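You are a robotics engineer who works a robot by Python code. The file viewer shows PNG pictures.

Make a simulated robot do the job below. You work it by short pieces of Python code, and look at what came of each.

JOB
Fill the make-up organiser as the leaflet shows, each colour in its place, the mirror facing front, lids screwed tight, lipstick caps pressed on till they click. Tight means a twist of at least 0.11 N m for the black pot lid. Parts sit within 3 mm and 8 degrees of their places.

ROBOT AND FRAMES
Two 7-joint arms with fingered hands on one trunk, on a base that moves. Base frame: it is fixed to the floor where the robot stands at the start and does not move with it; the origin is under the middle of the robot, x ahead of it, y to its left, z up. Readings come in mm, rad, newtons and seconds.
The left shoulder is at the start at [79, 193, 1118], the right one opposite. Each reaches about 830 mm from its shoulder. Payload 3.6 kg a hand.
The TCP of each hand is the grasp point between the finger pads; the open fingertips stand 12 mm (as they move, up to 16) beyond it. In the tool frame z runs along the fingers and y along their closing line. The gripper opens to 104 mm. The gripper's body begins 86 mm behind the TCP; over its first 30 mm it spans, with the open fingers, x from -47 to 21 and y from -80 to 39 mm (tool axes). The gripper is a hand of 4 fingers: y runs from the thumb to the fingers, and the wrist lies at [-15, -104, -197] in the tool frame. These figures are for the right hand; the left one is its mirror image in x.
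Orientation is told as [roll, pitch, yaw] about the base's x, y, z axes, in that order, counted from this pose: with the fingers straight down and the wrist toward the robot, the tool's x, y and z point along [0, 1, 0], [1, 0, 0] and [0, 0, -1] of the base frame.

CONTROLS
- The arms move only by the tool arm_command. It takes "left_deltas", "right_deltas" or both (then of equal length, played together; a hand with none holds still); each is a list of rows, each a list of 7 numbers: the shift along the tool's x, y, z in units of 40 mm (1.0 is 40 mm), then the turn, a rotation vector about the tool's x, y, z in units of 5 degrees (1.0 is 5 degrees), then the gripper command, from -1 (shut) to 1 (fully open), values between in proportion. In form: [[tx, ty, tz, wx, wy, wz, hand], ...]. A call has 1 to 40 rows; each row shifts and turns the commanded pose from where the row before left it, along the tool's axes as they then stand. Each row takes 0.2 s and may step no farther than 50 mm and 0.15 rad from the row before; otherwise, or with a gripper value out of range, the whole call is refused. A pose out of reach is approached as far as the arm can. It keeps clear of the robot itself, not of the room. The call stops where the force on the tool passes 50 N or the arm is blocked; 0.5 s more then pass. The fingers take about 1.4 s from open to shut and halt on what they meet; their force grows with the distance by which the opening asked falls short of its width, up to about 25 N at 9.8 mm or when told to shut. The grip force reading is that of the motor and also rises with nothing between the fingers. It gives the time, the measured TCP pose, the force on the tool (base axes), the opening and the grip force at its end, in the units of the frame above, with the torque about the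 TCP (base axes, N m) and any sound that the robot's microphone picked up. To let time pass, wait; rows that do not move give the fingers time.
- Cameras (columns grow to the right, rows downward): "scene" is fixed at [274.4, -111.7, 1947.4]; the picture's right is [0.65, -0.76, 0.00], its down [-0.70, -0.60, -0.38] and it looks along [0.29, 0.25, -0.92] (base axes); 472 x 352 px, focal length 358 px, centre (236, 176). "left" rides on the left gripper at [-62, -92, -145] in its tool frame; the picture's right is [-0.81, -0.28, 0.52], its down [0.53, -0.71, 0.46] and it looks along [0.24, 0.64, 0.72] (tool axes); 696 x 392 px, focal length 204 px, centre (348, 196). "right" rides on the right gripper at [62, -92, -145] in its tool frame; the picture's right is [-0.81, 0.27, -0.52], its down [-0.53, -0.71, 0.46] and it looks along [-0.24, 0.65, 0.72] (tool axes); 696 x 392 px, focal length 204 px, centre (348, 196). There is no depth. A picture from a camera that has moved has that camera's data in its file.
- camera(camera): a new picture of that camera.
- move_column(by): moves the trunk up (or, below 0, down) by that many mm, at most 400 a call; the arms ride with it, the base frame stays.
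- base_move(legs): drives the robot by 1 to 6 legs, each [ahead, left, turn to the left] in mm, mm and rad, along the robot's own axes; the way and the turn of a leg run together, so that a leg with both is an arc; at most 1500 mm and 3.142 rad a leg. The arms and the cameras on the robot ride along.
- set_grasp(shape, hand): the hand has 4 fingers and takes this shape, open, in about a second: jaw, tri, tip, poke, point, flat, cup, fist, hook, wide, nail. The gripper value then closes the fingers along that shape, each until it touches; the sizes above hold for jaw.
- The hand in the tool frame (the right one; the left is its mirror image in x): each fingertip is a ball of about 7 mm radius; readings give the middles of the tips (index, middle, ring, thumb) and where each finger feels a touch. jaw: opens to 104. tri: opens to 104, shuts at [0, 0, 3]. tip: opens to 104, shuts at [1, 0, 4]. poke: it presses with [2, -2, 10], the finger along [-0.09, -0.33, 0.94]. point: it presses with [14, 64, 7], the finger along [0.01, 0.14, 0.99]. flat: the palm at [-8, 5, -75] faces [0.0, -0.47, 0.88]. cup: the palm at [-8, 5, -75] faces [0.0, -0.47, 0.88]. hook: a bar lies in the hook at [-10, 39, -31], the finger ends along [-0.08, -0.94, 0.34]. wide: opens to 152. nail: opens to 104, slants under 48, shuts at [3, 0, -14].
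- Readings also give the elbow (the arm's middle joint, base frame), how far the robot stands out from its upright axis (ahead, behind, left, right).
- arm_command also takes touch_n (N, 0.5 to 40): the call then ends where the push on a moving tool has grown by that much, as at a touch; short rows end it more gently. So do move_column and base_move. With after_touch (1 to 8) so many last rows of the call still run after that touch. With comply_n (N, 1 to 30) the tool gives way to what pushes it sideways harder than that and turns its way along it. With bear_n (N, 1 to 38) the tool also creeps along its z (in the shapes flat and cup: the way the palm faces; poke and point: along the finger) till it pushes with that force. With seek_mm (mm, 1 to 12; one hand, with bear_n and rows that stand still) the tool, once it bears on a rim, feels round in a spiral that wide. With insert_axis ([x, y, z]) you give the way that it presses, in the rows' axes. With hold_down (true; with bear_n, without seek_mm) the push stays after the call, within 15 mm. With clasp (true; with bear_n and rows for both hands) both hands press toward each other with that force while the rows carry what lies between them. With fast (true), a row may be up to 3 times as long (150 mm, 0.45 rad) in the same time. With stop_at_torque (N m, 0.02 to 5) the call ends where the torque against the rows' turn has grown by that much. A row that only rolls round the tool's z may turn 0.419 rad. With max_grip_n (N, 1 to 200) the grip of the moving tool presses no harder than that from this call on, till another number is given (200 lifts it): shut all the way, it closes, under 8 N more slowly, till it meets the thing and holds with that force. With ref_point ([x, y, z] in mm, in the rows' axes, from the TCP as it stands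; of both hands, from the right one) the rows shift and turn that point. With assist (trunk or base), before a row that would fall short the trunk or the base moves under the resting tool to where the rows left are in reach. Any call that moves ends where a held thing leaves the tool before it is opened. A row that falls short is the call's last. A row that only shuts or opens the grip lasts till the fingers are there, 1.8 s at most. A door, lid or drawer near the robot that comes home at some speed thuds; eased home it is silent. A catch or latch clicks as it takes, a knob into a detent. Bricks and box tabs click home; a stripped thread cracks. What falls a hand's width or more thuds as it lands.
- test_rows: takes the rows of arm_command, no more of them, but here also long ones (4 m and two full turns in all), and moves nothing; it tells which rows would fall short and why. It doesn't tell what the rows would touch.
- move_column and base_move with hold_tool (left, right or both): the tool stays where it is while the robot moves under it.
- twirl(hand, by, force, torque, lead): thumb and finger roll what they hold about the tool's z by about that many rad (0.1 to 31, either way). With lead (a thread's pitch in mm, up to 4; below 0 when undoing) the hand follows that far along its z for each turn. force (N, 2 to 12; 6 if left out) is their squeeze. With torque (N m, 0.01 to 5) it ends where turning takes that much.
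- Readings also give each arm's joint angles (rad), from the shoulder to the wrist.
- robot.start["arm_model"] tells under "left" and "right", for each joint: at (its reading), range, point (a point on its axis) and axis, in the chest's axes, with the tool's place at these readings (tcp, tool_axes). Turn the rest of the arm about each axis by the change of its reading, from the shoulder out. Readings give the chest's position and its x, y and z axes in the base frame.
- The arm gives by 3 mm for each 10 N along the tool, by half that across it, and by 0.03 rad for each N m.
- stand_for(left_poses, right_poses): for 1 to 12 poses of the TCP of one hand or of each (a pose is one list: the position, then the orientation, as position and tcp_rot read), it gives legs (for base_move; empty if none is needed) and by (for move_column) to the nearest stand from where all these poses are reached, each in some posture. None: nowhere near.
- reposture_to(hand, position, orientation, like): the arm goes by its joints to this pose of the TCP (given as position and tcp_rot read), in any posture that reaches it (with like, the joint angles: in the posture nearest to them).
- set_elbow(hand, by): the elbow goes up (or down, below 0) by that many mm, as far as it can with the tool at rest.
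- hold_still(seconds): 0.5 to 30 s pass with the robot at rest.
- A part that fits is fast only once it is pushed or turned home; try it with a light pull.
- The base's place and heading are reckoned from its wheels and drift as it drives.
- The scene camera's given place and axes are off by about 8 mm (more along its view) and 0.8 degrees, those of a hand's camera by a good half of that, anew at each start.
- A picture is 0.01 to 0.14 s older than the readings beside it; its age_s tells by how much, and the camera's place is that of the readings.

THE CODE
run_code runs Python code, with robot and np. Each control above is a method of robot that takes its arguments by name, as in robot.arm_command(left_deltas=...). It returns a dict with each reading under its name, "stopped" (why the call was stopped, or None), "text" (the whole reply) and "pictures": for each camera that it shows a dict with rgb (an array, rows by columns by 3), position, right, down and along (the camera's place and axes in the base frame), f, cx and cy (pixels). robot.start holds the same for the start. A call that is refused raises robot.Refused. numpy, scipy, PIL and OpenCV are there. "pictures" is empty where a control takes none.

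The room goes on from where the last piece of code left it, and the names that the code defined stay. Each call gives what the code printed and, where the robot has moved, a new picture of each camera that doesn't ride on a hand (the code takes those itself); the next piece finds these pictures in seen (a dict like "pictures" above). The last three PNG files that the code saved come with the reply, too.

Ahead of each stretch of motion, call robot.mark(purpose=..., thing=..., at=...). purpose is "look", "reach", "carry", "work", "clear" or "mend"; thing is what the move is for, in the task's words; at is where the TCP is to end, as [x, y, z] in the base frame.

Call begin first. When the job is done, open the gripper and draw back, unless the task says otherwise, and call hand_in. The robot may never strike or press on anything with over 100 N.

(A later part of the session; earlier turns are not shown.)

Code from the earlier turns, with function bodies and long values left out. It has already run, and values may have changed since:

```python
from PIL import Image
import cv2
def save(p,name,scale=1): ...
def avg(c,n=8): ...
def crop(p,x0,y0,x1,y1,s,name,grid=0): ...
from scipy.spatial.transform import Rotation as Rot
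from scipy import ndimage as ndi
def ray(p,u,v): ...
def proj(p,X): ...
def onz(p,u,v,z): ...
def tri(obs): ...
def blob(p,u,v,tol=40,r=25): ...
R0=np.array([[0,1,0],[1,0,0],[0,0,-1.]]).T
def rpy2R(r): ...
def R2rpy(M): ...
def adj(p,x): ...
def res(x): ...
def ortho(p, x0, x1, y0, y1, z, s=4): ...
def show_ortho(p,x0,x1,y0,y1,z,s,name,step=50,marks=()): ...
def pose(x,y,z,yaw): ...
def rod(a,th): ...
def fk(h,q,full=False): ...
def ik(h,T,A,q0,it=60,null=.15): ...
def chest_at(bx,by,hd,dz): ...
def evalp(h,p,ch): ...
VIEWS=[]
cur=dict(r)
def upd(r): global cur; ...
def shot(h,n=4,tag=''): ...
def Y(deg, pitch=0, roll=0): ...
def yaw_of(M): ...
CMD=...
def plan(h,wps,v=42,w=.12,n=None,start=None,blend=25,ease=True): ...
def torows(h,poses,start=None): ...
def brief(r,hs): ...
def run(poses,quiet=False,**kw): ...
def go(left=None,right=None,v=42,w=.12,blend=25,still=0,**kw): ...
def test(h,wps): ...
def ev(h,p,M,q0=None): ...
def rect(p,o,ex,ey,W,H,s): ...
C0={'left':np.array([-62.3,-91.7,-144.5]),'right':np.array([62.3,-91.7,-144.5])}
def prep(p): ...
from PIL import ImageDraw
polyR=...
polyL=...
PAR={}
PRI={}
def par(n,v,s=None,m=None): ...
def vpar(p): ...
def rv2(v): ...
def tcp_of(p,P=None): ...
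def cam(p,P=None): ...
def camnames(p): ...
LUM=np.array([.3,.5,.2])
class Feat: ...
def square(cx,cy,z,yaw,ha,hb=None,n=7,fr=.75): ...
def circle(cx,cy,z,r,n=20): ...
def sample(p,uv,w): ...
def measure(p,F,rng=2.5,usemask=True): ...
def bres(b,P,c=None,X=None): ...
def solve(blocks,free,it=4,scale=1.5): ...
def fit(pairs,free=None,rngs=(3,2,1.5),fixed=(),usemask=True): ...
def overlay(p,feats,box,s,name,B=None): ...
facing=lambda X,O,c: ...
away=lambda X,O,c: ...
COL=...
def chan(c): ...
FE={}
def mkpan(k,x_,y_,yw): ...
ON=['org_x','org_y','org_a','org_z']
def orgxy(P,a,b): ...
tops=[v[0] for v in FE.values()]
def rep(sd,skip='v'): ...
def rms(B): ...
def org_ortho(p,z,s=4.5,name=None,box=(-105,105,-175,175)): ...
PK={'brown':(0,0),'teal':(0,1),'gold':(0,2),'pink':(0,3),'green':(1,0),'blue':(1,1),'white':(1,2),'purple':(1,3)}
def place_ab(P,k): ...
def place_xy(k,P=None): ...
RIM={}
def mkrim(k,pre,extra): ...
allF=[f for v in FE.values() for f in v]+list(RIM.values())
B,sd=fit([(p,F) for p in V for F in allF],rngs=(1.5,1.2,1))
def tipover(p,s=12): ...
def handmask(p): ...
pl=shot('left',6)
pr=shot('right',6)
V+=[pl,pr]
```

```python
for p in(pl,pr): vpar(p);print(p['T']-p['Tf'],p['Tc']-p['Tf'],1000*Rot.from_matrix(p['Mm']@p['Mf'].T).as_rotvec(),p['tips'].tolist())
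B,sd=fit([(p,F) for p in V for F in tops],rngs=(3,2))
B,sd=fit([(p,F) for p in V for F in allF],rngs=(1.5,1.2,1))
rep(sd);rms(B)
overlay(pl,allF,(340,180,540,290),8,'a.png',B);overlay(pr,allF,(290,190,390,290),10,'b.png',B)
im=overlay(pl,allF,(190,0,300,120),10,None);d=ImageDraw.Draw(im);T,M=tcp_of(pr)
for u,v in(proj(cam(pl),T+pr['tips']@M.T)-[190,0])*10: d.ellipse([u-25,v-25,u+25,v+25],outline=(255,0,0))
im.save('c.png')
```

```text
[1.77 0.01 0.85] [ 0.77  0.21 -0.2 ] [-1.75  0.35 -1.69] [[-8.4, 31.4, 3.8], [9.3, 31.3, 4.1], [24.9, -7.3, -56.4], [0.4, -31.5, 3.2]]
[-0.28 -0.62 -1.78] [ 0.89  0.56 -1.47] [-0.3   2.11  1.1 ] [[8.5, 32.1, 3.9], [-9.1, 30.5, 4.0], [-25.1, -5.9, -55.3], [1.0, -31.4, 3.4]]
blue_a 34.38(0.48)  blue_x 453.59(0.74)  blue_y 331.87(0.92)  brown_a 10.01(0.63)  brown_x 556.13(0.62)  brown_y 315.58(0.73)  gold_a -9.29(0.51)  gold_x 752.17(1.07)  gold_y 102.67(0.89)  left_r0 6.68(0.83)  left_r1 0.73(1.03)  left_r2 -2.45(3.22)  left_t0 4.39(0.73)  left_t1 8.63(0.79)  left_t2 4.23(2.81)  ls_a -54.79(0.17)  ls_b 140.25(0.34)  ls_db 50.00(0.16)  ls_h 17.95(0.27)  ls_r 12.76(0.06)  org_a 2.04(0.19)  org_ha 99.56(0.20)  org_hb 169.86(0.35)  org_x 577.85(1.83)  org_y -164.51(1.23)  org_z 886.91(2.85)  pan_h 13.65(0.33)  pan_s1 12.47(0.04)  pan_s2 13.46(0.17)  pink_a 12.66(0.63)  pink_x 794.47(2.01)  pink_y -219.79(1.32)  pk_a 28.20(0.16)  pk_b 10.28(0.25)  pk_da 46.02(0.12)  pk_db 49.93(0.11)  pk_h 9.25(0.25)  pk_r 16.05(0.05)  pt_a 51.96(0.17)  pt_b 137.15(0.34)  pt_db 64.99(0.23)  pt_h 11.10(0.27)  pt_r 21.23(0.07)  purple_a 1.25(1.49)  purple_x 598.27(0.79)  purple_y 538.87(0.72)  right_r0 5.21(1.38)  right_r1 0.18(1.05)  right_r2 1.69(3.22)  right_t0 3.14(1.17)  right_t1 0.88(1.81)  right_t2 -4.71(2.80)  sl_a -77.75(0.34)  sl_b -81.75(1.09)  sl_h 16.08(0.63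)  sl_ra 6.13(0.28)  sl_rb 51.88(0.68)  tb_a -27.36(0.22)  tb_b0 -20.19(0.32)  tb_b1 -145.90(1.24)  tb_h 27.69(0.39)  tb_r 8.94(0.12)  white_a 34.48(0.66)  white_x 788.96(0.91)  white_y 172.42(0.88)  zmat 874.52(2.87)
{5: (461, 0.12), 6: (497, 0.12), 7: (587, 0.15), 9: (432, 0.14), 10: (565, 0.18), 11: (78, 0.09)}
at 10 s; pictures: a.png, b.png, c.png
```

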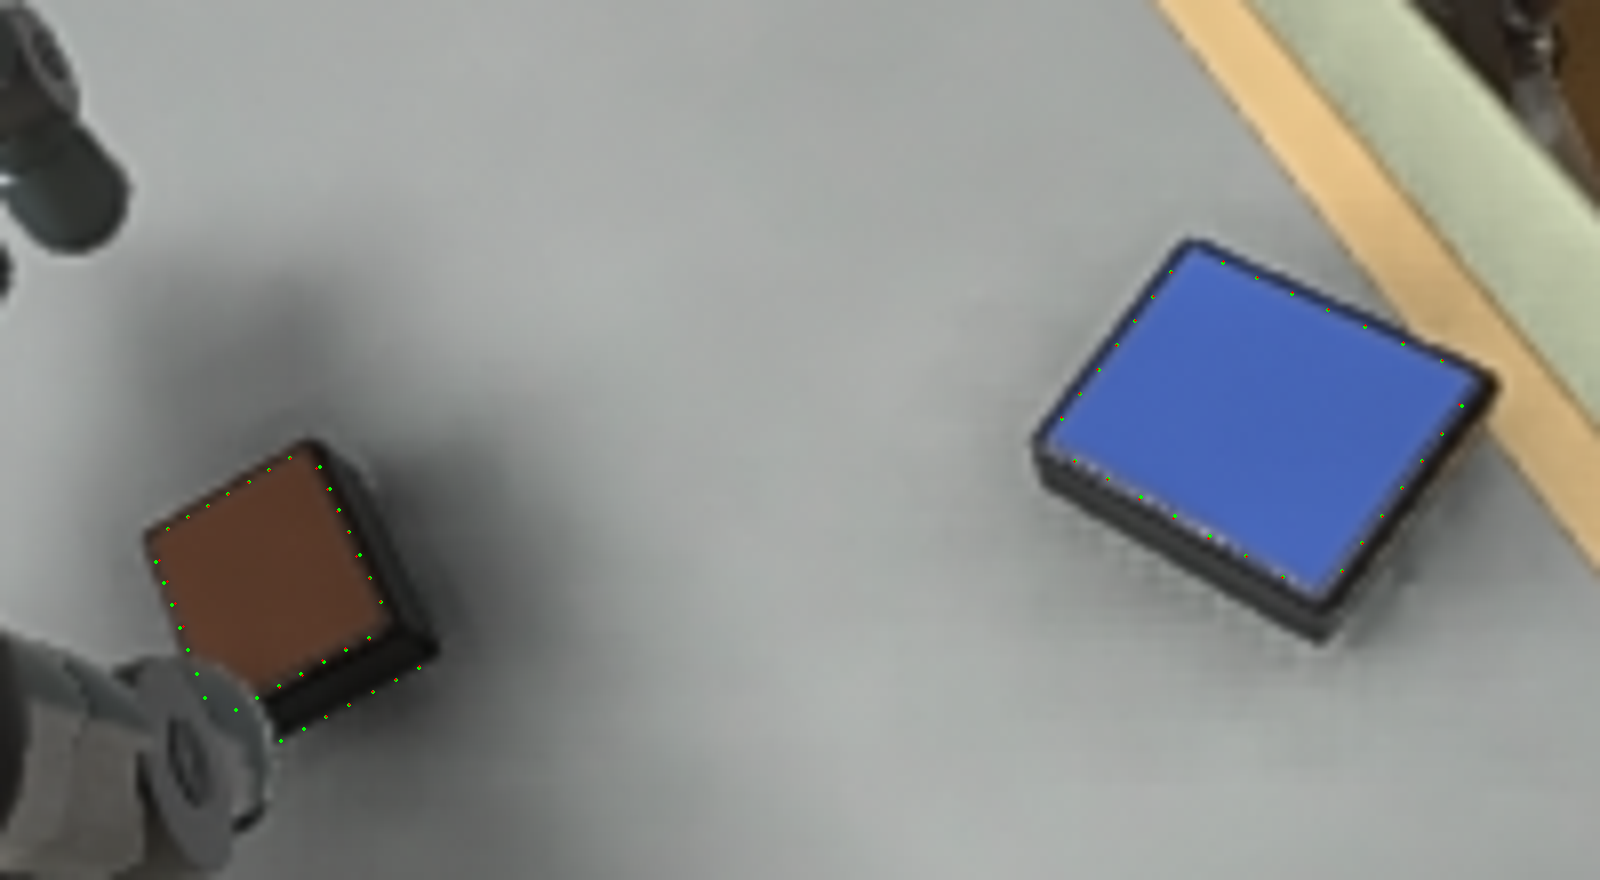

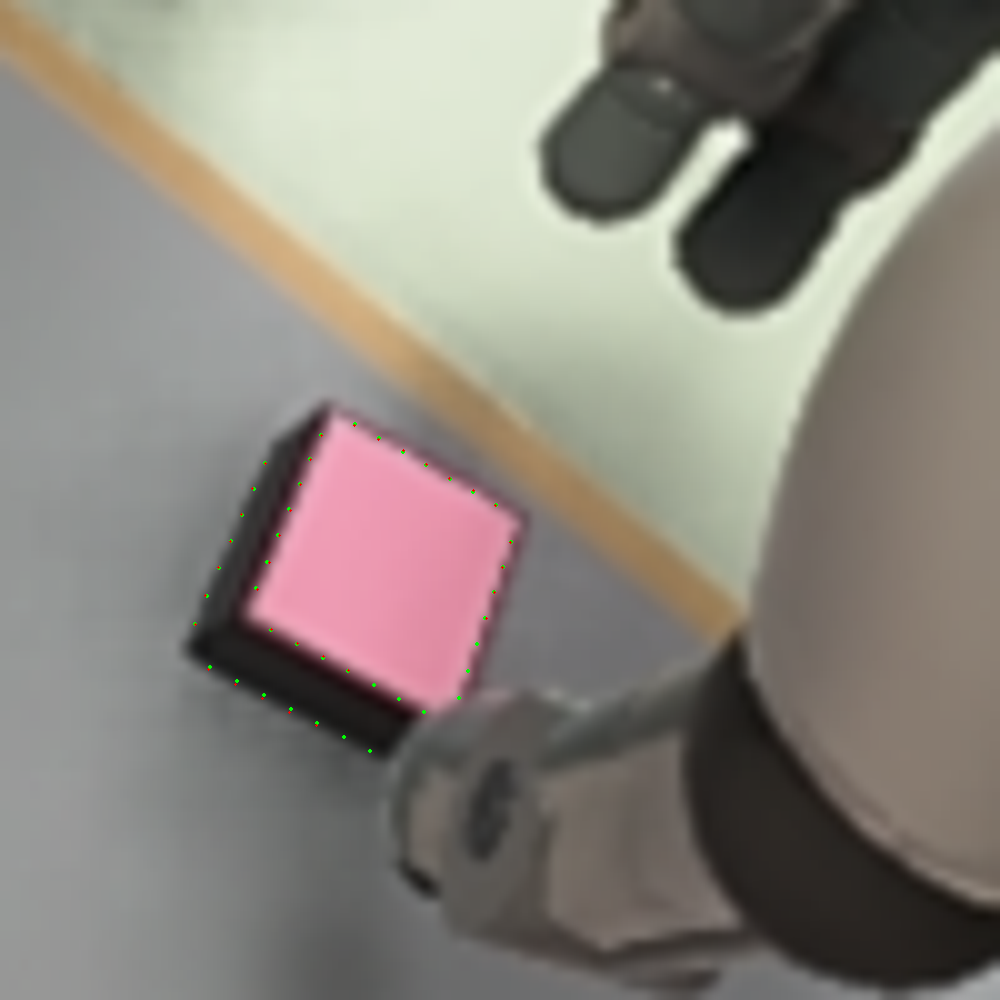

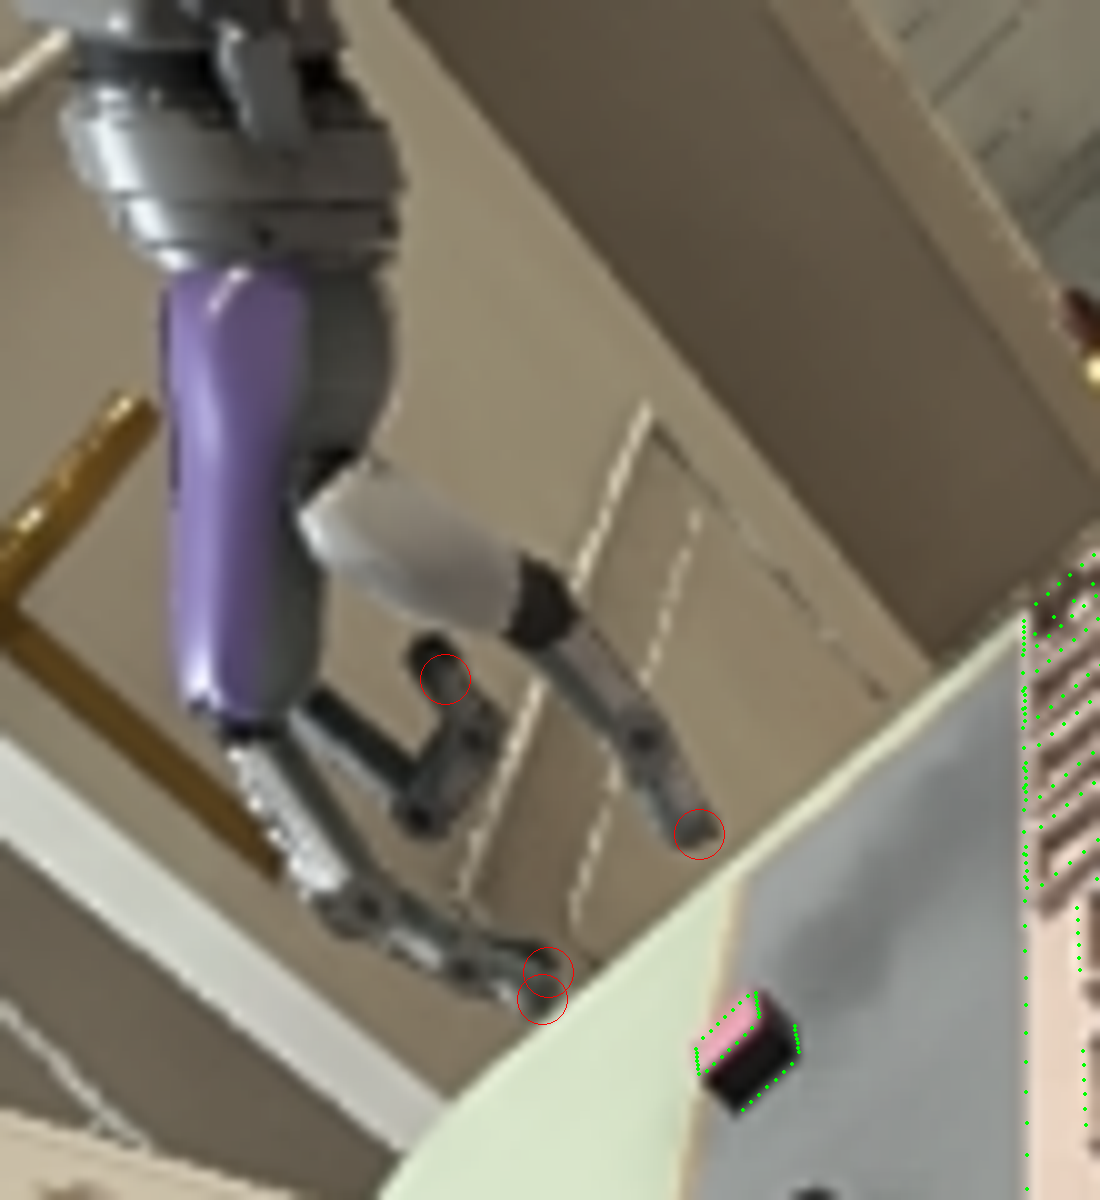

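```python
def terr(p):
    T,M=tcp_of(p);return T-CMD[p['h']][0],M@CMD[p['h']][1].T
eL,EL=terr(pl);eR,ER=terr(pr);print(eL,eR)
robot.mark(purpose='reach',thing='brown pan',at=[556,315.6,886])
tg=np.array([PAR['brown_x'],PAR['brown_y'],890.])-eL;Mg=EL.T@Y(PAR['brown_a']-90)
ps_=plan('left',[(tg,Mg,42)],v=14)
ps_+=[(tg-[0,0,k],Mg,42) for k in range(1,12)]
r=run({'left':ps_},touch_n=2)
print(r['text'][:1500])
```

```text
[-0.08 -1.01  0.43] [-1.55  0.2  -0.3 ]
t 14.1 stopped stopped in row 16 (left hand): the force on the tool changed by as much as was asked; the commanded pose now lies on the row's line, as far along as the tool got
 left pos [556.6 317.  881.7] err [0.4  0.4  3.13] rot_err [-0.35  0.07 -0.2 ] yaw -79.9 F [0.4, 0.1, 0.0] Tq [0.01, -0.02, 0.01] w 42.4 gf 0.1 q [-0.18  0.8   0.74  1.92  1.61 -1.58 -1.27] elbow [ 266.  412. 1040.]
  | left_touch: [[-13.4, 28.5, 11.6], -, -, -]
  | left joints allow a turn about the tool's z of: [2.443, -6.283]
  | stopped in row 16 (left hand): the force on the tool changed by as much as was asked; the commanded pose now lies on the row's line, as far along as the tool got
t: 14.1
left_position: [556.6, 317.0, 881.7]
left_tcp_rot: [-0.001, -0.003, -1.395]
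left_wrist_force: [0.4, 0.1, 0.0]
left_torque: [0.01, -0.02, 0.01]
left_grip_width: 42.4
left_grasp_force: 0.1
left_shape: tri
left_fingertips: [[-9.1, 28.3, 4.6], [9.2, 29.3, 4.3], [25.7, -6.9, -55.3], [-0.4, -29.6, 3.0]]
left_touch: [[-13.4, 28.5, 11.6], -, -, -]
left_joint angles: [-0.183, 0.803, 0.738, 1.915, 1.609, -1.583, -1.269]
left_elbow: [266.1, 412.3, 1039.9]
right_position: [790.2, -221.3, 931.3]
right_tcp_rot: [0.003, 0.003, 0.212]
right_wrist_force: [0.9, 0.4, 0.5]
right_torque: [-0.02, 0.0, 0.02]
right_grip_width: 48.1
right_grasp_force: 0.0
right_shape: tri
right_fingertips: [[8.8, 30.5, 3.7], [-9.1, 30.5, 4.0], [-25.1, -5.9, -55.3], [0.1, -31.9, 2.3]]
right_joint angles: [1.838, 0.473, -1.642, 1.34, -1.983, 0.834, -2.588]
right_elbow: [446.0, -397.9, 1178.7]
left joints allow a turn about the tool's z of: [2.443, -6.283]
trunk travel left (down, up): [-450.0, 86.0]
robot x, y, heading: [190.4, -9.8, -0.261]
stands out: [700.0, 260.0, 585.0, 377.0]
chest position: [227.9, -20.5, 1228.5]
chest axes: [[0.8875, -0.2386, -0.3943], [0.2596, 0.9657, 0.0001], [0.3808, -0.1024, 0.919]]
stopped in row 16 (left hand): the force on the tool changed by as much as was asked; the commanded pose now lies on the row's line, as far along as the tool got
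at 14 s; pictures: scene
```

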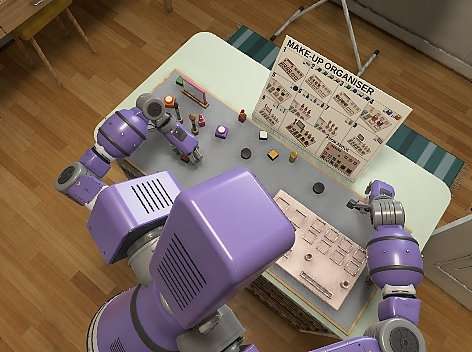

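```python
pl=shot('left',6);vpar(pl);V.append(pl);print(pl['T'],pl['Tc'],pl['Tf'])
dz=870.3-PAR['zmat']
for n in('zmat','org_z'): PAR[n]+=dz
for h in C0: PAR[h+'_t2']-=dz
PRI['zmat']=(870.3,.3)
B,sd=fit([(p,F) for p in V for F in allF],rngs=(1.5,1.2,1))
rep(sd);rms(B)
CMD['left'][0][2]=tcp_of(pl)[0][2]-.3
ERR={h:np.zeros(3) for h in C0}
def run(poses,quiet=False,**kw):
    n=max(len(v) for v in poses.values())
    for h in poses: poses[h]=list(poses[h])+[poses[h][-1]]*(n-len(poses[h]))
    r=upd(robot.arm_command(**{h+'_deltas':torows(h,v) for h,v in poses.items()},**kw))
    for h,v in poses.items():
        if r['stopped'] and 'row' in r['stopped']:
            import re
            k=int(re.search(r'row (\d+)',r['stopped']).group(1));al=[tuple(CMD[h])]+v;m=np.array(r[h+'_position'])-ERR[h];best=None
            for i in range(max(0,k-6),min(k,len(v))):
                a,b=al[i][0],al[i+1][0];t=np.clip((m-a)@(b-a)/((b-a)@(b-a)+1e-9),0,1);q=a+t*(b-a);d=np.linalg.norm(q-m)
                if best is None or d<=best[0]: best=(d,q,al[i+1][1] if t>.5 else al[i][1],al[i+1][2])
            CMD[h]=[best[1],best[2],best[3]]
        else: CMD[h]=[np.array(v[-1][0]),v[-1][1],v[-1][2]]
    if not quiet or r['stopped']: brief(r,list(poses))
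    return r
eL,EL=terr(pl);eR,ER=terr(pr);print(eL,eR);ERR['left']=eL;ERR['right']=eR
ZG=870.3+13.5
tl=np.array([PAR['brown_x'],PAR['brown_y'],ZG])-eL;print(tl,CMD['left'][0])
tr=np.array([PAR['pink_x'],PAR['pink_y'],ZG])-eR
robot.mark(purpose='reach',thing='pink pan and brown pan',at=list(tr))
r=go(left=[(tl,None,42)],right=[(tr,ER.T@Y(PAR['pink_a']),42)],v=16)
pr=shot('right',4);vpar(pr);V.append(pr)
B,sd=fit([(p,F) for p in V for F in allF],rngs=(1.2,1))
T,M=tcp_of(pr);print('pink in tool',M.T@(np.array([PAR['pink_x'],PAR['pink_y'],870.3])-T),yaw_of(M)-PAR['pink_a'])
overlay(pr,allF,(290,170,400,290),10,'b.png',B)
```

```text
[556.6 317.  881.7] [557.05 315.89 882.22] [556.19 316.1  881.27]
blue_a 34.17(0.36)  blue_x 453.65(0.66)  blue_y 332.14(0.86)  brown_a 9.85(0.51)  brown_x 556.23(0.57)  brown_y 315.76(0.67)  gold_a -9.40(0.50)  gold_x 752.08(1.05)  gold_y 102.75(0.81)  left_r0 5.88(0.67)  left_r1 0.33(0.91)  left_r2 -1.97(3.17)  left_t0 4.74(0.64)  left_t1 8.23(0.73)  left_t2 8.71(0.67)  ls_a -54.84(0.15)  ls_b 140.34(0.32)  ls_db 50.04(0.15)  ls_h 18.01(0.22)  ls_r 12.75(0.06)  org_a 2.01(0.18)  org_ha 99.54(0.17)  org_hb 169.97(0.32)  org_x 577.59(1.80)  org_y -164.40(1.08)  org_z 882.66(0.43)  pan_h 13.79(0.24)  pan_s1 12.40(0.03)  pan_s2 13.60(0.13)  pink_a 12.69(0.65)  pink_x 794.26(1.99)  pink_y -219.78(1.19)  pk_a 28.20(0.14)  pk_b 10.31(0.24)  pk_da 45.98(0.11)  pk_db 49.97(0.10)  pk_h 9.28(0.21)  pk_r 16.06(0.04)  pt_a 51.93(0.16)  pt_b 137.23(0.32)  pt_db 65.03(0.22)  pt_h 11.18(0.22)  pt_r 21.21(0.07)  purple_a 1.21(1.49)  purple_x 598.46(0.74)  purple_y 538.84(0.68)  right_r0 5.18(1.34)  right_r1 0.34(1.00)  right_r2 2.13(3.18)  right_t0 3.24(1.03)  right_t1 0.63(1.78)  right_t2 -0.69(0.65)  sl_a -77.64(0.30)  sl_b -81.83(1.03)  sl_h 16.10(0.49)  sl_ra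 6.27(0.25)  sl_rb 51.94(0.68)  tb_a -27.44(0.21)  tb_b0 -20.08(0.30)  tb_b1 -145.51(1.11)  tb_h 28.08(0.29)  tb_r 8.87(0.12)  white_a 34.48(0.65)  white_x 788.85(0.89)  white_y 172.51(0.82)  zmat 870.35(0.30)
{5: (461, 0.12), 6: (496, 0.12), 7: (584, 0.17), 9: (432, 0.13), 10: (566, 0.19), 11: (76, 0.06), 12: (487, 0.18)}
[0.82 0.06 0.3 ] [-1.52  0.18 -0.26]
[555.41 315.7  883.5 ] [556.2  316.6  881.42]
t 15.6 stopped None
 left pos [556.5 316.1 883.1] err [ 1.09  0.4  -0.4 ] rot_err [-0.37  0.18 -0.2 ] yaw -79.9 F [0.5, 0.7, 0.8] Tq [-0.02, -0.07, 0.03] w 42.4 gf 0.1 q [-0.19  0.8   0.74  1.92  1.61 -1.59 -1.26] elbow [ 268.  414. 1041.]
 right pos [ 795.1 -218.8  885.6] err [-0.68  1.16  1.54] rot_err [-0.12  0.36  0.24] yaw 12.8 F [-1.0, 0.4, 0.3] Tq [0.02, 0.0, 0.0] w 43.4 gf 0.1 q [ 1.76  0.43 -1.67  1.25 -2.03  0.75 -2.61] elbow [ 449. -386. 1155.]
  | left joints allow a turn about the tool's z of: [2.443, -6.283]
  | right joints allow a turn about the tool's z of: [1.745, -0.175]
pink in tool [ 0.83 -1.03 14.27] 0.30951576216409116
at 16 s; pictures: scene, b.png
```

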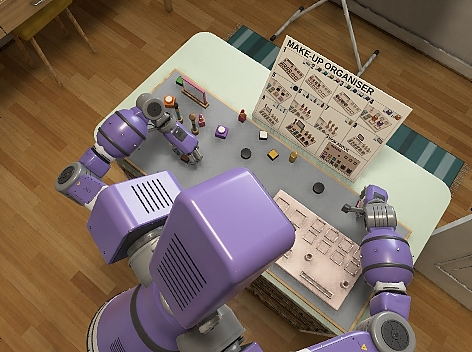

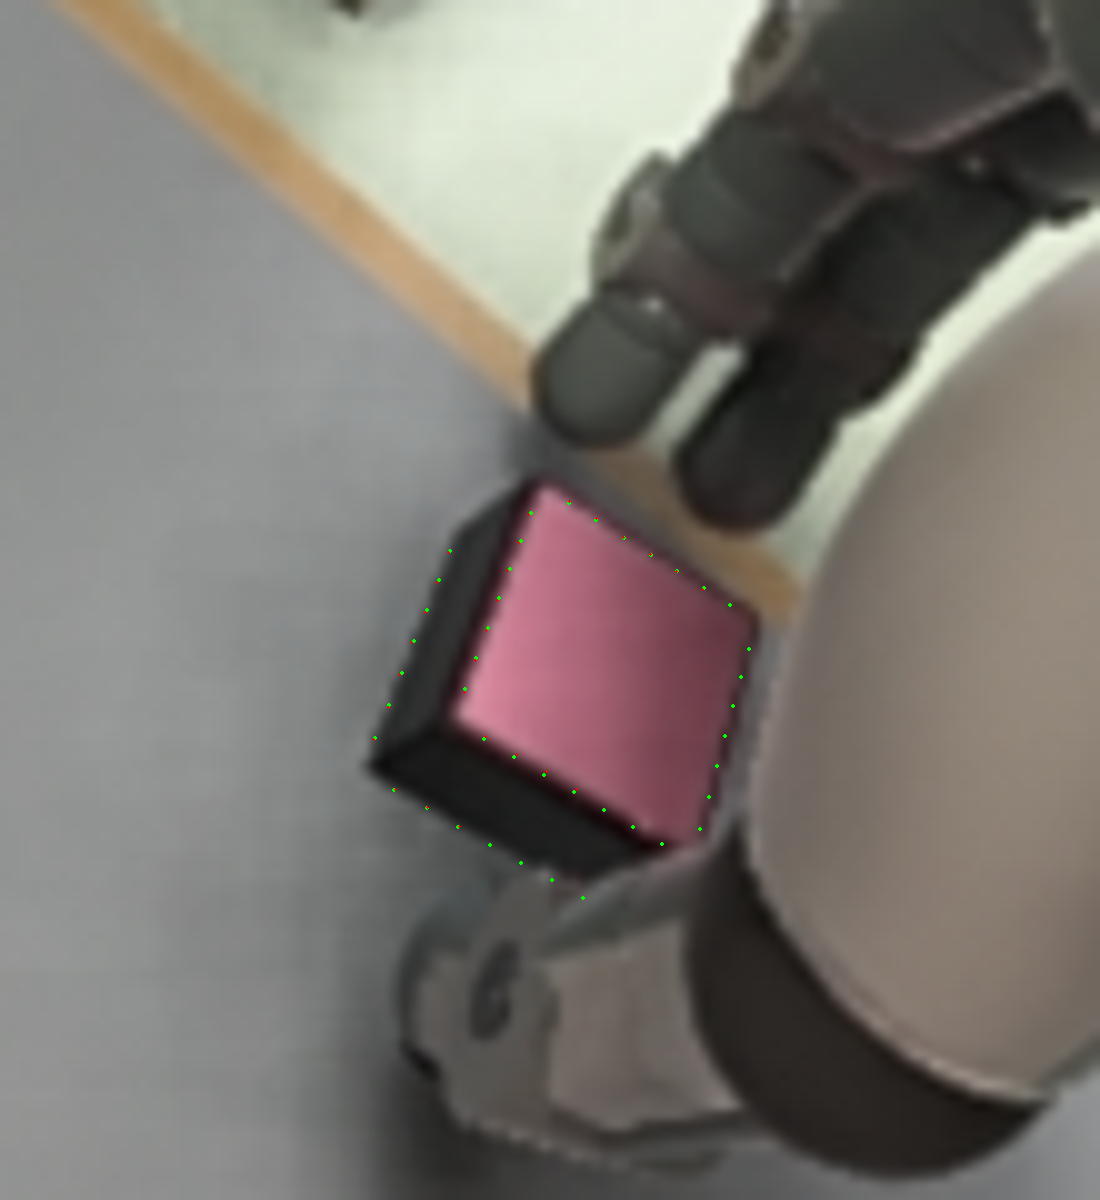

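```python
c=CMD['right'];tr=c[0]+c[1]@np.array([.6,-.8,.8])
l=CMD['left']
r=run({'right':[(tr,c[1],38),(tr,c[1],0)],'left':[(l[0],l[1],38),(l[0],l[1],0)]},max_grip_n=8)
print(cur['left_fingertips'],cur['right_fingertips'])
pl=shot('left',4);pr=shot('right',4);vpar(pl);vpar(pr)
Image.fromarray(np.hstack([np.array(overlay(pl,allF,(300,180,400,290),8,None)),np.array(overlay(pr,allF,(300,180,400,290),8,None))])).save('a.png')
```

```text
t 17.3 stopped None
 right pos [ 793.4 -218.9  884.6] err [-1.47  0.65  1.35] rot_err [-0.23  0.33  0.12] yaw 12.7 F [1.2, 0.1, -0.1] Tq [0.01, -0.06, -0.04] w 25.6 gf 8.1 q [ 1.76  0.43 -1.67  1.26 -2.03  0.75 -2.6 ] elbow [ 446. -387. 1155.]
 left pos [556.4 316.  883.2] err [ 0.99  0.3  -0.3 ] rot_err [-0.35  0.07 -0.2 ] yaw -79.9 F [-0.2, 0.4, 0.5] Tq [0.0, 0.02, 0.02] w 24.1 gf 7.9 q [-0.19  0.8   0.74  1.92  1.61 -1.59 -1.26] elbow [ 268.  414. 1041.]
  | left_touch: [[-8.4, 10.9, 5.1], [9.5, 13.4, 3.2], -, [-0.1, -15.9, 2.7]]
  | right_touch: [[9.0, 14.9, 3.9], [-8.4, 13.4, 3.7], -, [1.3, -13.2, 2.5]]
  | left joints allow a turn about the tool's z of: [2.443, -6.283]
  | right joints allow a turn about the tool's z of: [1.745, -0.175]
[[-8.7, 16.0, 4.5], [8.6, 18.0, 3.5], [25.0, -6.7, -61.7], [0.0, -21.6, 3.1]] [[9.7, 18.9, 4.1], [-8.2, 19.1, 4.0], [-24.2, -7.1, -59.1], [0.0, -18.8, 3.3]]
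at 17 s; pictures: scene, a.png
```

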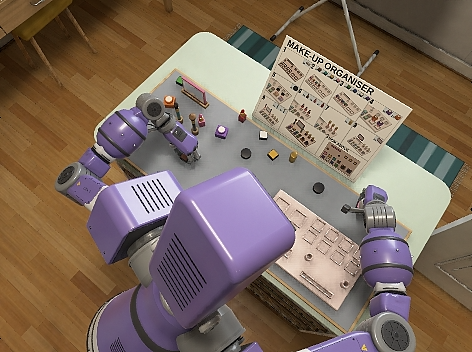

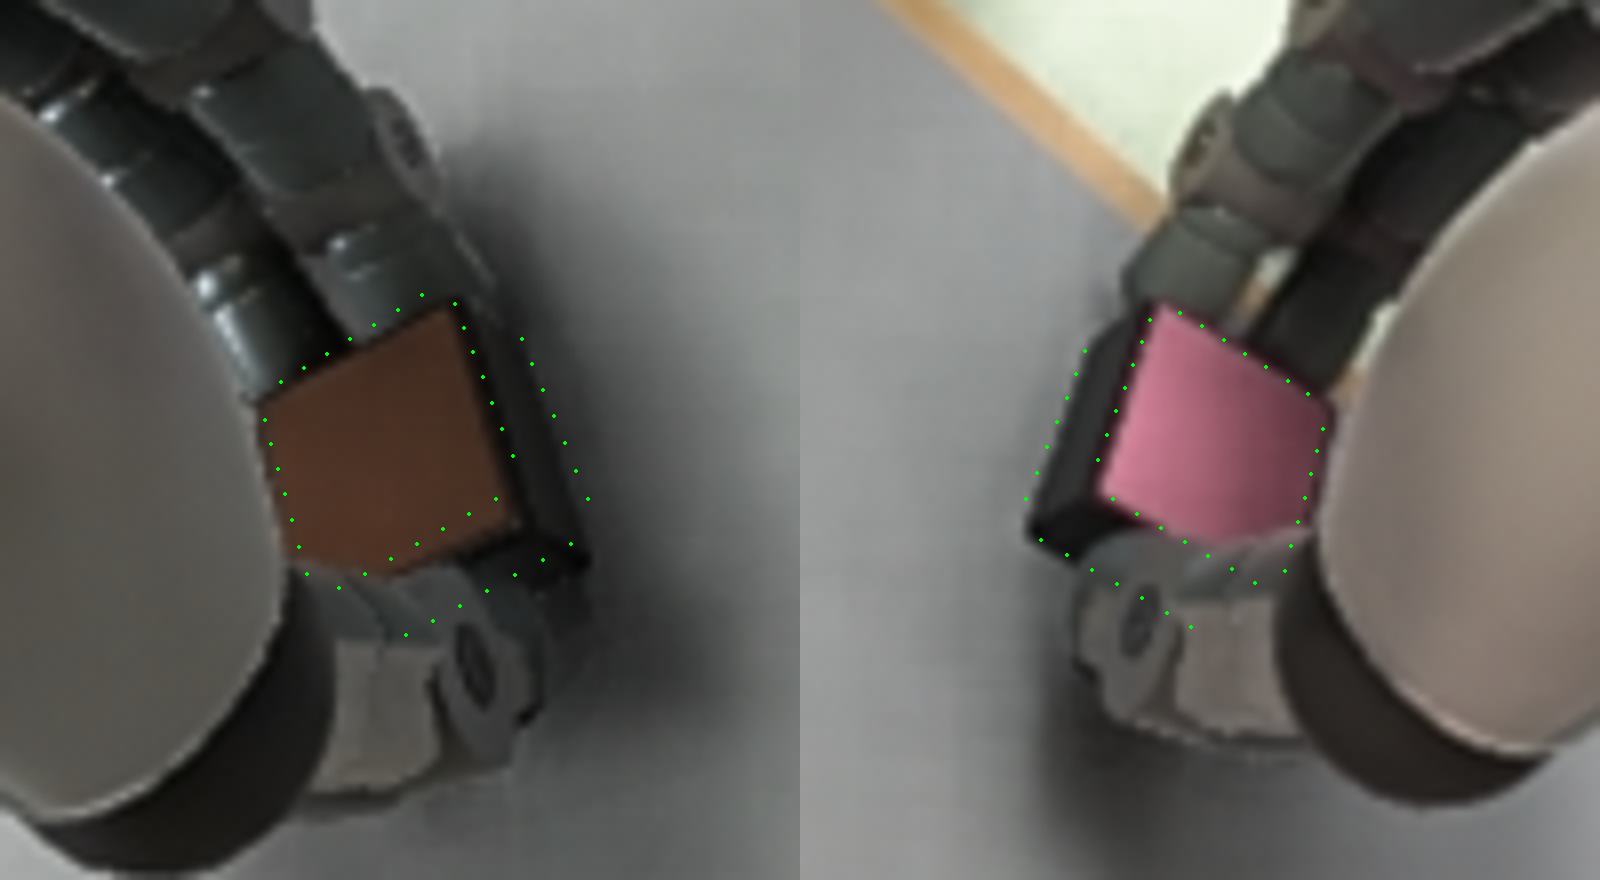

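```python
def thumbmask(p):
    h=p['h'];im=Image.new('L',(696,392),0);d=ImageDraw.Draw(im)
    if h=='right': d.polygon([(400,187),(388,196),(376,208),(368,222),(364,238),(364,252),(380,290),(696,392),(696,140)],fill=255)
    else: d.polygon([(298,184),(312,196),(325,212),(333,230),(337,248),(336,258),(320,300),(0,392),(0,140)],fill=255)
    c=cam(p);T,M=tcp_of(p);tp=proj(c,T+p['tips']@M.T)[3];th=np.array((375,270) if h=='right' else (326,277))
    for t in np.linspace(0,1,15):
        q=tp*(1-t)+th*t+np.array([0,4*np.sin(t*np.pi)]);r=10*(1-t)+23*t+3*np.sin(t*np.pi);d.ellipse([q[0]-r,q[1]-r,q[0]+r,q[1]+r],fill=255)
    return ndi.binary_dilation(np.array(im)>0,iterations=1)
HN=['x','y','z','a','rx','ry']
def held_pose(P,k):
    # object frame (z up) in the tool frame
    Ro=rv2(np.radians([P[k+'_hrx'],P[k+'_hry'],0]))@R0.T@rod([0,0,1],np.radians(P[k+'_ha']))
    return np.array([P[k+'_hx'],P[k+'_hy'],P[k+'_hz']]),Ro
def heldF(k,p,fn,**kw):
    def f(P):
        T,M=tcp_of(p,P);t,Ro=held_pose(P,k);X,Tn,O=fn(P);W=M@Ro
        return T+M@t+X@W.T,Tn@W.T,O@W.T
    return Feat(k+'_held',[k+'_h'+n for n in HN],f,**kw)
HM={}
def pan_local(k): return [(lambda P:square(0,0,P['pan_h'],0,P['pan_s1'],n=9,fr=.8),dict(w=chan(COL[k]),minc=3)),(lambda P:square(0,0,0,0,P['pan_s2'],n=9),dict(w=-LUM,vis=facing,minc=8,sig=.5))]
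def fit_held(k,p,local,hz=None,init=None,rngs=(4,3,2,1.2),sz=.3,st=1.):
    vpar(p)
    if hz is not None:
        i=init or (0,0,0)
        par(k+'_hx',i[0],3);par(k+'_hy',i[1],3);par(k+'_hz',hz,sz);par(k+'_ha',i[2],8);par(k+'_hrx',0,st);par(k+'_hry',0,st)
    Fs=[heldF(k,p,fn,**kw) for fn,kw in local]
    old=p.get('xmask');p['xmask']=thumbmask(p)
    B,sd=fit([(p,F) for F in Fs],free=[k+'_h'+n for n in HN],rngs=rngs,usemask=False)
    p.pop('xmask')
    if old is not None: p['xmask']=old
    print(k,'in hand:',' '.join('%s %.2f(%.2f)'%(n,PAR[k+'_h'+n],sd[k+'_h'+n]) for n in HN),'n',sum(len(b['idx']) for b in B),'res %.2f'%np.median(np.abs(np.concatenate([bres(b,PAR) for b in B]))))
    return Fs,B
def place_pose(k,xy,z,yaw):
    """TCP pose that puts the held object's base centre at xy,z, level, at this yaw"""
    t,Ro=held_pose(PAR,k);M=rod([0,0,1],np.radians(yaw))@Ro.T
    return np.array([xy[0],xy[1],z])-M@t,M
FL,BL_=fit_held('brown',pl,pan_local('brown'),tcp_of(pl)[0][2]-870.3,st=.3);FR,BR_=fit_held('pink',pr,pan_local('pink'),tcp_of(pr)[0][2]-870.3,st=.3)
Image.fromarray(np.hstack([np.array(overlay(pl,FL,(300,180,400,290),8,None,BL_)),np.array(overlay(pr,FR,(300,180,400,290),8,None,BR_))])).save('a.png')
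for k in('brown','pink'):
    for n in('rx','ry'): PRI[k+'_h'+n]=(0,1.)
ZR=891.5
tp,Mp=place_pose('pink',place_xy('pink'),ZR+8,PAR['org_a']);print(tp,yaw_of(Mp))
robot.mark(purpose='carry',thing='pink pan',at=list(tp-[0,0,11]))
cr=CMD['right'][0];cl=CMD['left'][0]
r=go(right=[(cr+[0,0,45],None,0),(tp+[0,0,25],Mp,0),(tp,Mp,0)],left=[(cl+[0,0,55],None,0),((595,110,945),Y(-86),0)],blend=20)
pr=shot('right',6);pl=shot('left',4);save(pr,'r.png',2);save(pl,'l.png',2)
```

```text
brown in hand: x 1.01(0.15) y -2.08(0.22) z 13.25(0.29) a -4.61(0.63) rx 0.07(0.29) ry -0.25(0.28) n 30 res 0.23
pink in hand: x -0.06(0.16) y 0.46(0.23) z 14.21(0.29) a 1.98(0.66) rx 0.05(0.29) ry 0.16(0.28) n 31 res 0.14
[ 610.29 -301.78  913.71] 0.05268330336020256
t 19.6 stopped None
 left pos [593.4 109.5 944.9] err [-1.6 -0.5 -0.1] rot_err [ 0.01 -0.17 -0.23] yaw -86.2 F [-0.7, 0.1, -0.5] Tq [0.0, 0.01, 0.01] w 23.8 gf 8.2 q [ 0.46  1.03 -0.06  2.22  1.51 -1.36 -0.62] elbow [ 404.  411. 1060.]
 right pos [ 608.2 -300.   914.1] err [-2.09  1.78  0.39] rot_err [0.33 0.33 0.12] yaw 0.2 F [1.1, -0.4, 0.4] Tq [0.02, -0.02, 0.02] w 24.8 gf 7.8 q [ 1.73  1.06 -1.67  2.12 -2.4   0.98 -2.09] elbow [ 296. -504. 1177.]
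  | left_touch: [[-7.9, 10.7, 4.0], [9.2, 12.8, 4.0], -, [0.4, -15.6, 3.4]]
  | right_touch: [[8.4, 12.8, 3.9], [-7.6, 14.0, 4.1], -, [0.3, -14.5, 3.5]]
  | left joints allow a turn about the tool's z of: [3.142, -0.698]
  | right joints allow a turn about the tool's z of: [5.585, -0.524]
at 20 s; pictures: scene, a.png, r.png, l.png
```

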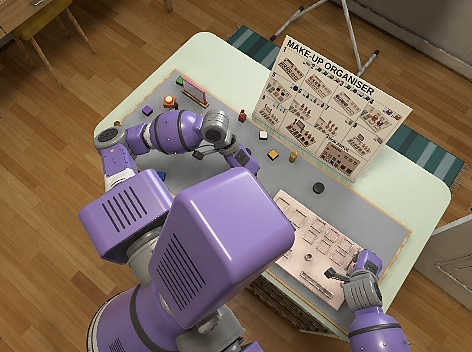

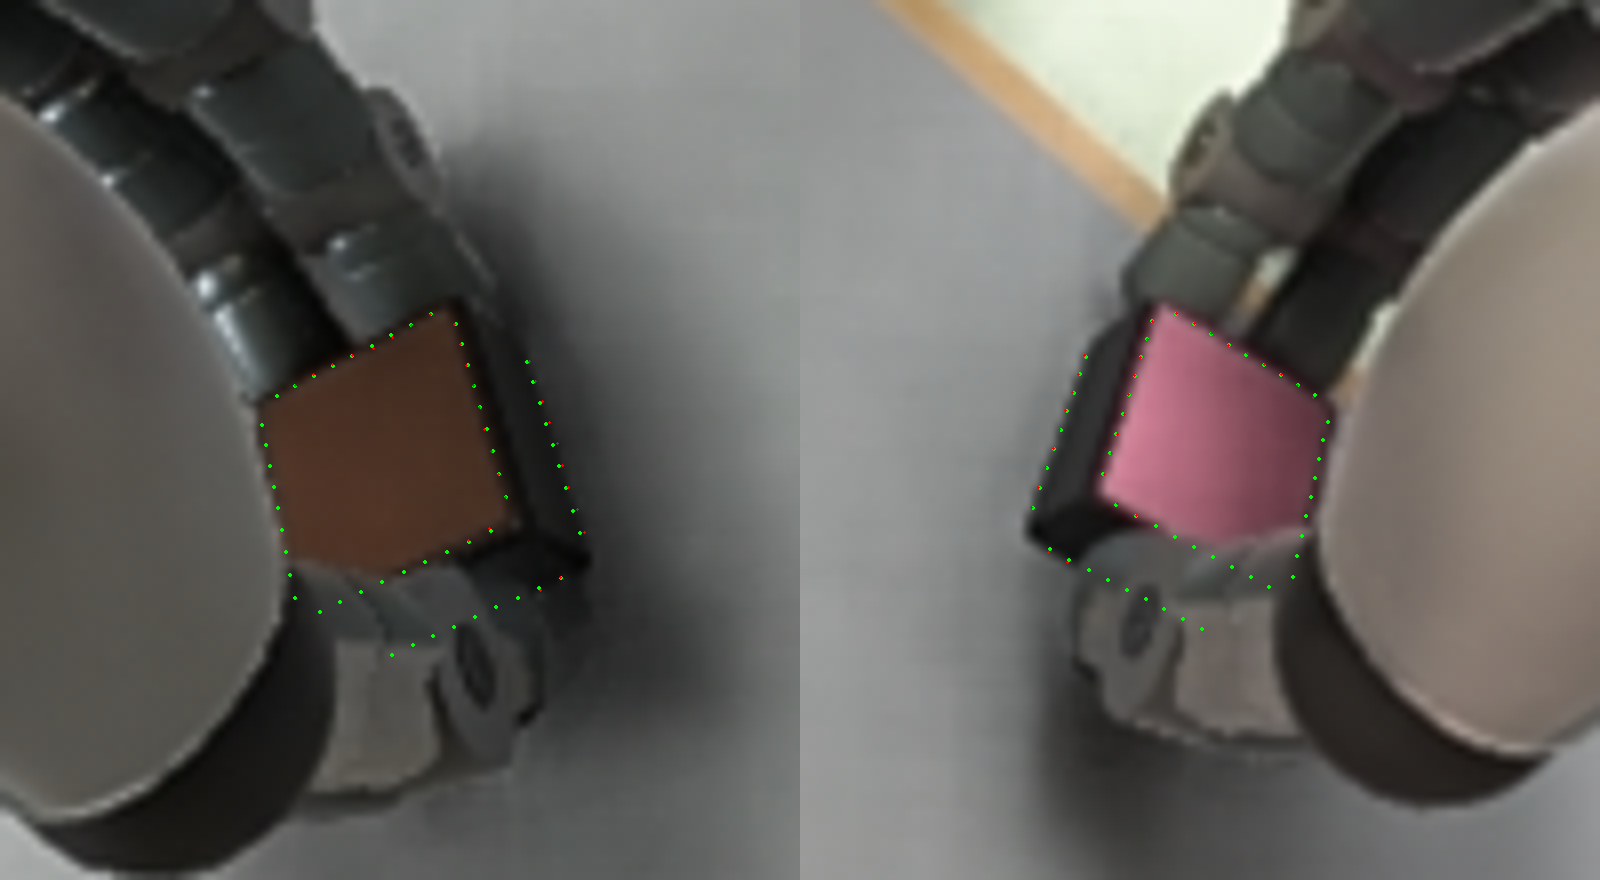

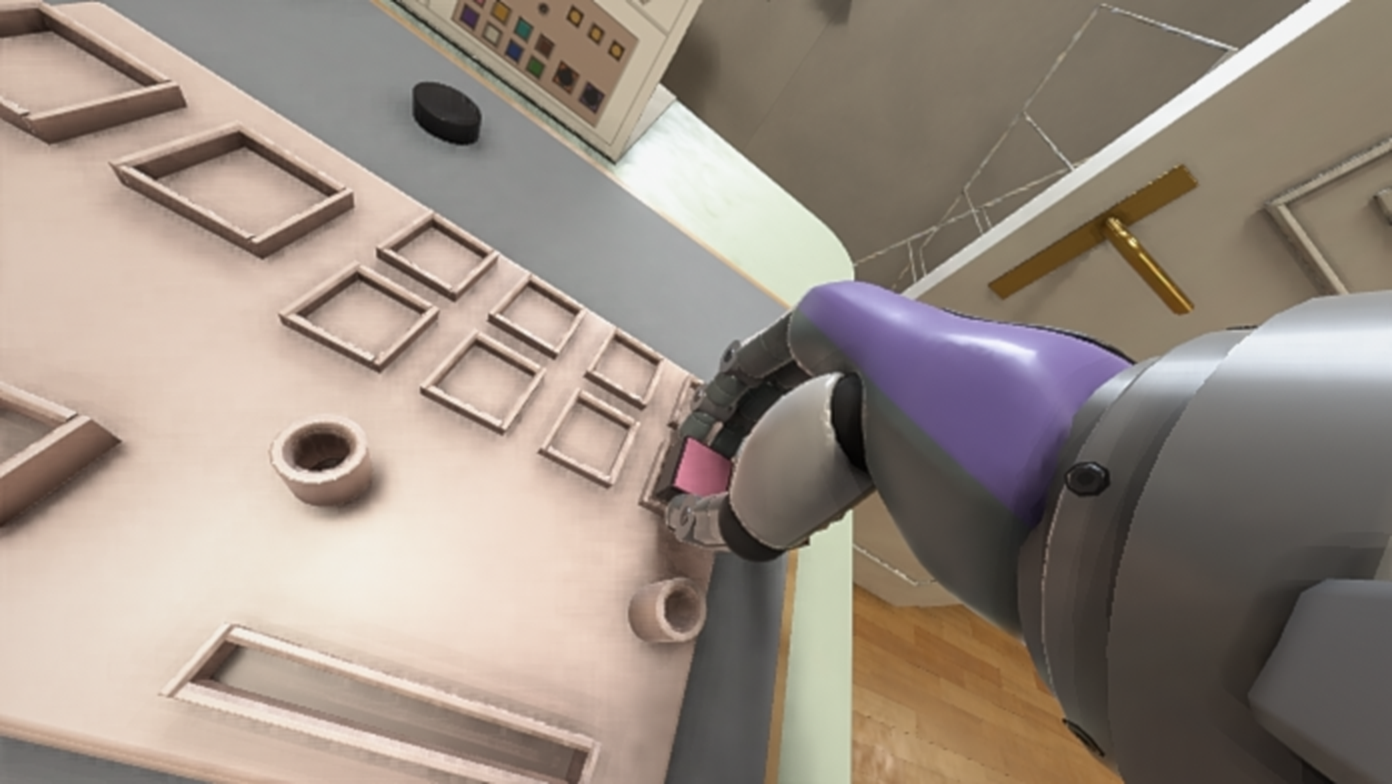

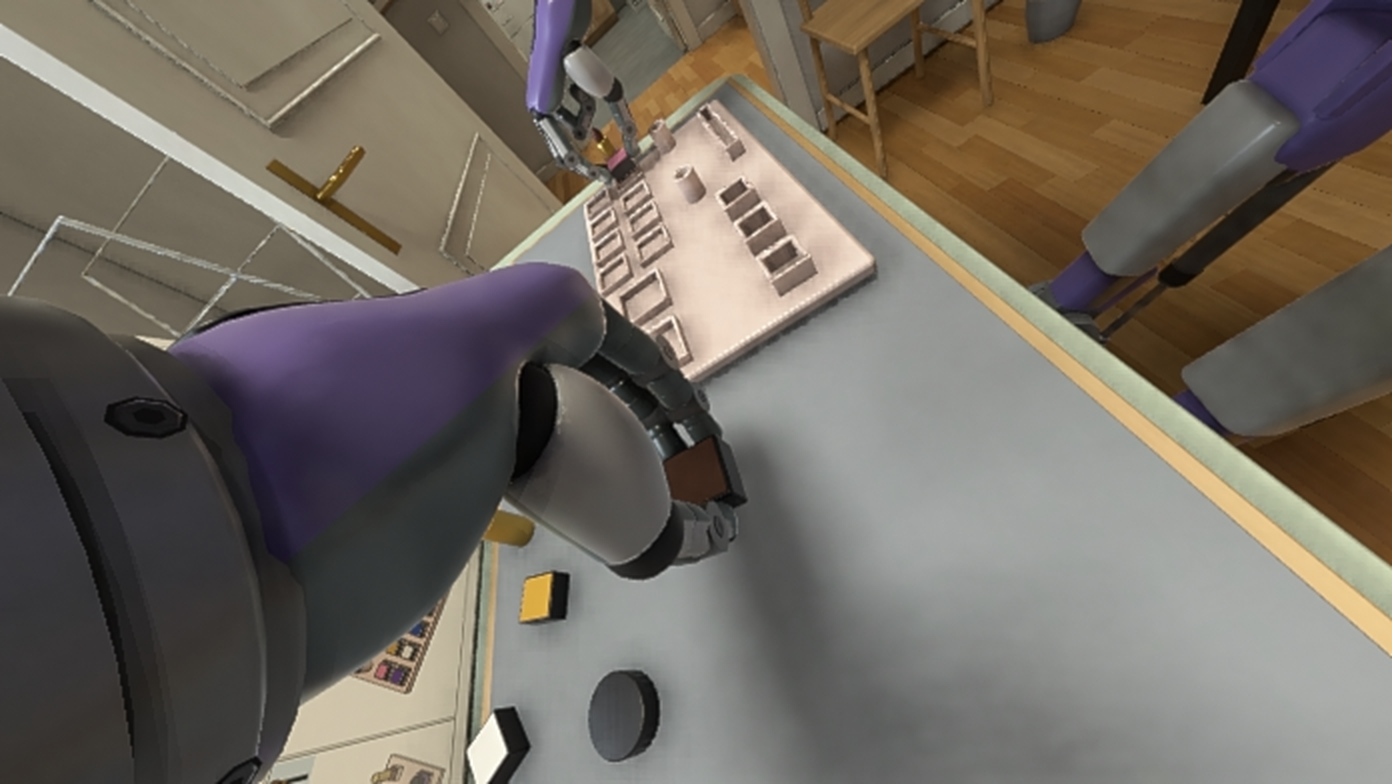

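```python
def silhouette_mask(p,pts,dil=2):
    uv=proj(cam(p),pts).astype(np.float32);im=np.zeros((392,696),np.uint8);cv2.fillConvexPoly(im,cv2.convexHull(uv).astype(np.int32),1);return ndi.binary_dilation(im>0,iterations=dil)
def box_pts(ha,hb,z0,z1): return np.array([[a,b,z] for a in(-ha,ha) for b in(-hb,hb) for z in(z0,z1)],float)
def held_mask(k,p,pts):
    T,M=tcp_of(p);t,Ro=held_pose(PAR,k);return silhouette_mask(p,T+M@t+pts@(M@Ro).T)
for p,k in((pr,'pink'),(pl,'brown')): vpar(p);p['xmask']=held_mask(k,p,box_pts(14,14,0,14))
PAIRS=[(p,F) for p in V for F in allF]
gone={'pink','brown'}
def live(): return [f for k,v in FE.items() if k not in gone for f in v]+[f for k,f in RIM.items()]
PAIRS+=[(p,F) for p in(pl,pr) for F in live()]
B,sd=fit(PAIRS,rngs=(2,1.5,1.2))
rep(sd);rms(B)
overlay(pr,live(),(0,0,190,140),8,'a.png',B);overlay(pr,live(),(180,100,380,330),7,'b.png',B);overlay(pr,live(),(0,180,320,392),5,'c.png',B)
```

```text
blue_a 34.33(0.33)  blue_x 453.65(0.50)  blue_y 331.54(0.56)  brown_a 9.93(0.49)  brown_x 556.22(0.46)  brown_y 315.47(0.52)  gold_a -9.26(0.44)  gold_x 752.73(0.64)  gold_y 102.96(0.64)  left_r0 6.21(0.55)  left_r1 -0.21(0.78)  left_r2 -5.42(1.70)  left_t0 4.49(0.51)  left_t1 8.75(0.53)  left_t2 8.69(0.53)  ls_a -54.73(0.11)  ls_b 140.20(0.23)  ls_db 50.09(0.11)  ls_h 17.87(0.17)  ls_r 12.68(0.05)  org_a 2.18(0.10)  org_ha 99.62(0.12)  org_hb 169.81(0.22)  org_x 579.05(0.95)  org_y -164.34(0.77)  org_z 882.71(0.40)  pan_h 13.93(0.21)  pan_s1 12.39(0.03)  pan_s2 13.57(0.12)  pink_a 12.41(0.49)  pink_x 795.78(1.07)  pink_y -218.87(0.89)  pk_a 28.17(0.10)  pk_b 10.04(0.15)  pk_da 45.93(0.09)  pk_db 49.86(0.07)  pk_h 9.25(0.15)  pk_r 16.20(0.03)  pt_a 52.07(0.11)  pt_b 136.92(0.22)  pt_db 64.95(0.15)  pt_h 11.09(0.16)  pt_r 21.32(0.05)  purple_a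 1.37(1.49)  purple_x 597.90(0.60)  purple_y 538.51(0.60)  right_r0 5.65(1.05)  right_r1 0.13(0.77)  right_r2 -0.48(1.73)  right_t0 3.19(0.80)  right_t1 2.11(1.03)  right_t2 -0.30(0.51)  sl_a -77.73(0.14)  sl_b -81.04(0.20)  sl_h 16.30(0.25)  sl_ra 6.00(0.07)  sl_rb 51.53(0.15)  tb_a -27.32(0.12)  tb_b0 -20.18(0.17)  tb_b1 -145.55(0.27)  tb_h 28.11(0.20)  tb_r 8.85(0.06)  white_a 34.63(0.53)  white_x 789.25(0.59)  white_y 172.71(0.64)  zmat 870.35(0.30)
{5: (462, 0.15), 6: (498, 0.14), 7: (593, 0.18), 9: (431, 0.13), 10: (566, 0.2), 11: (80, 0.1), 12: (497, 0.19), 13: (35, 0.13), 17: (474, 0.17), 16: (294, 0.23)}
at 20 s; pictures: a.png, b.png, c.png
```

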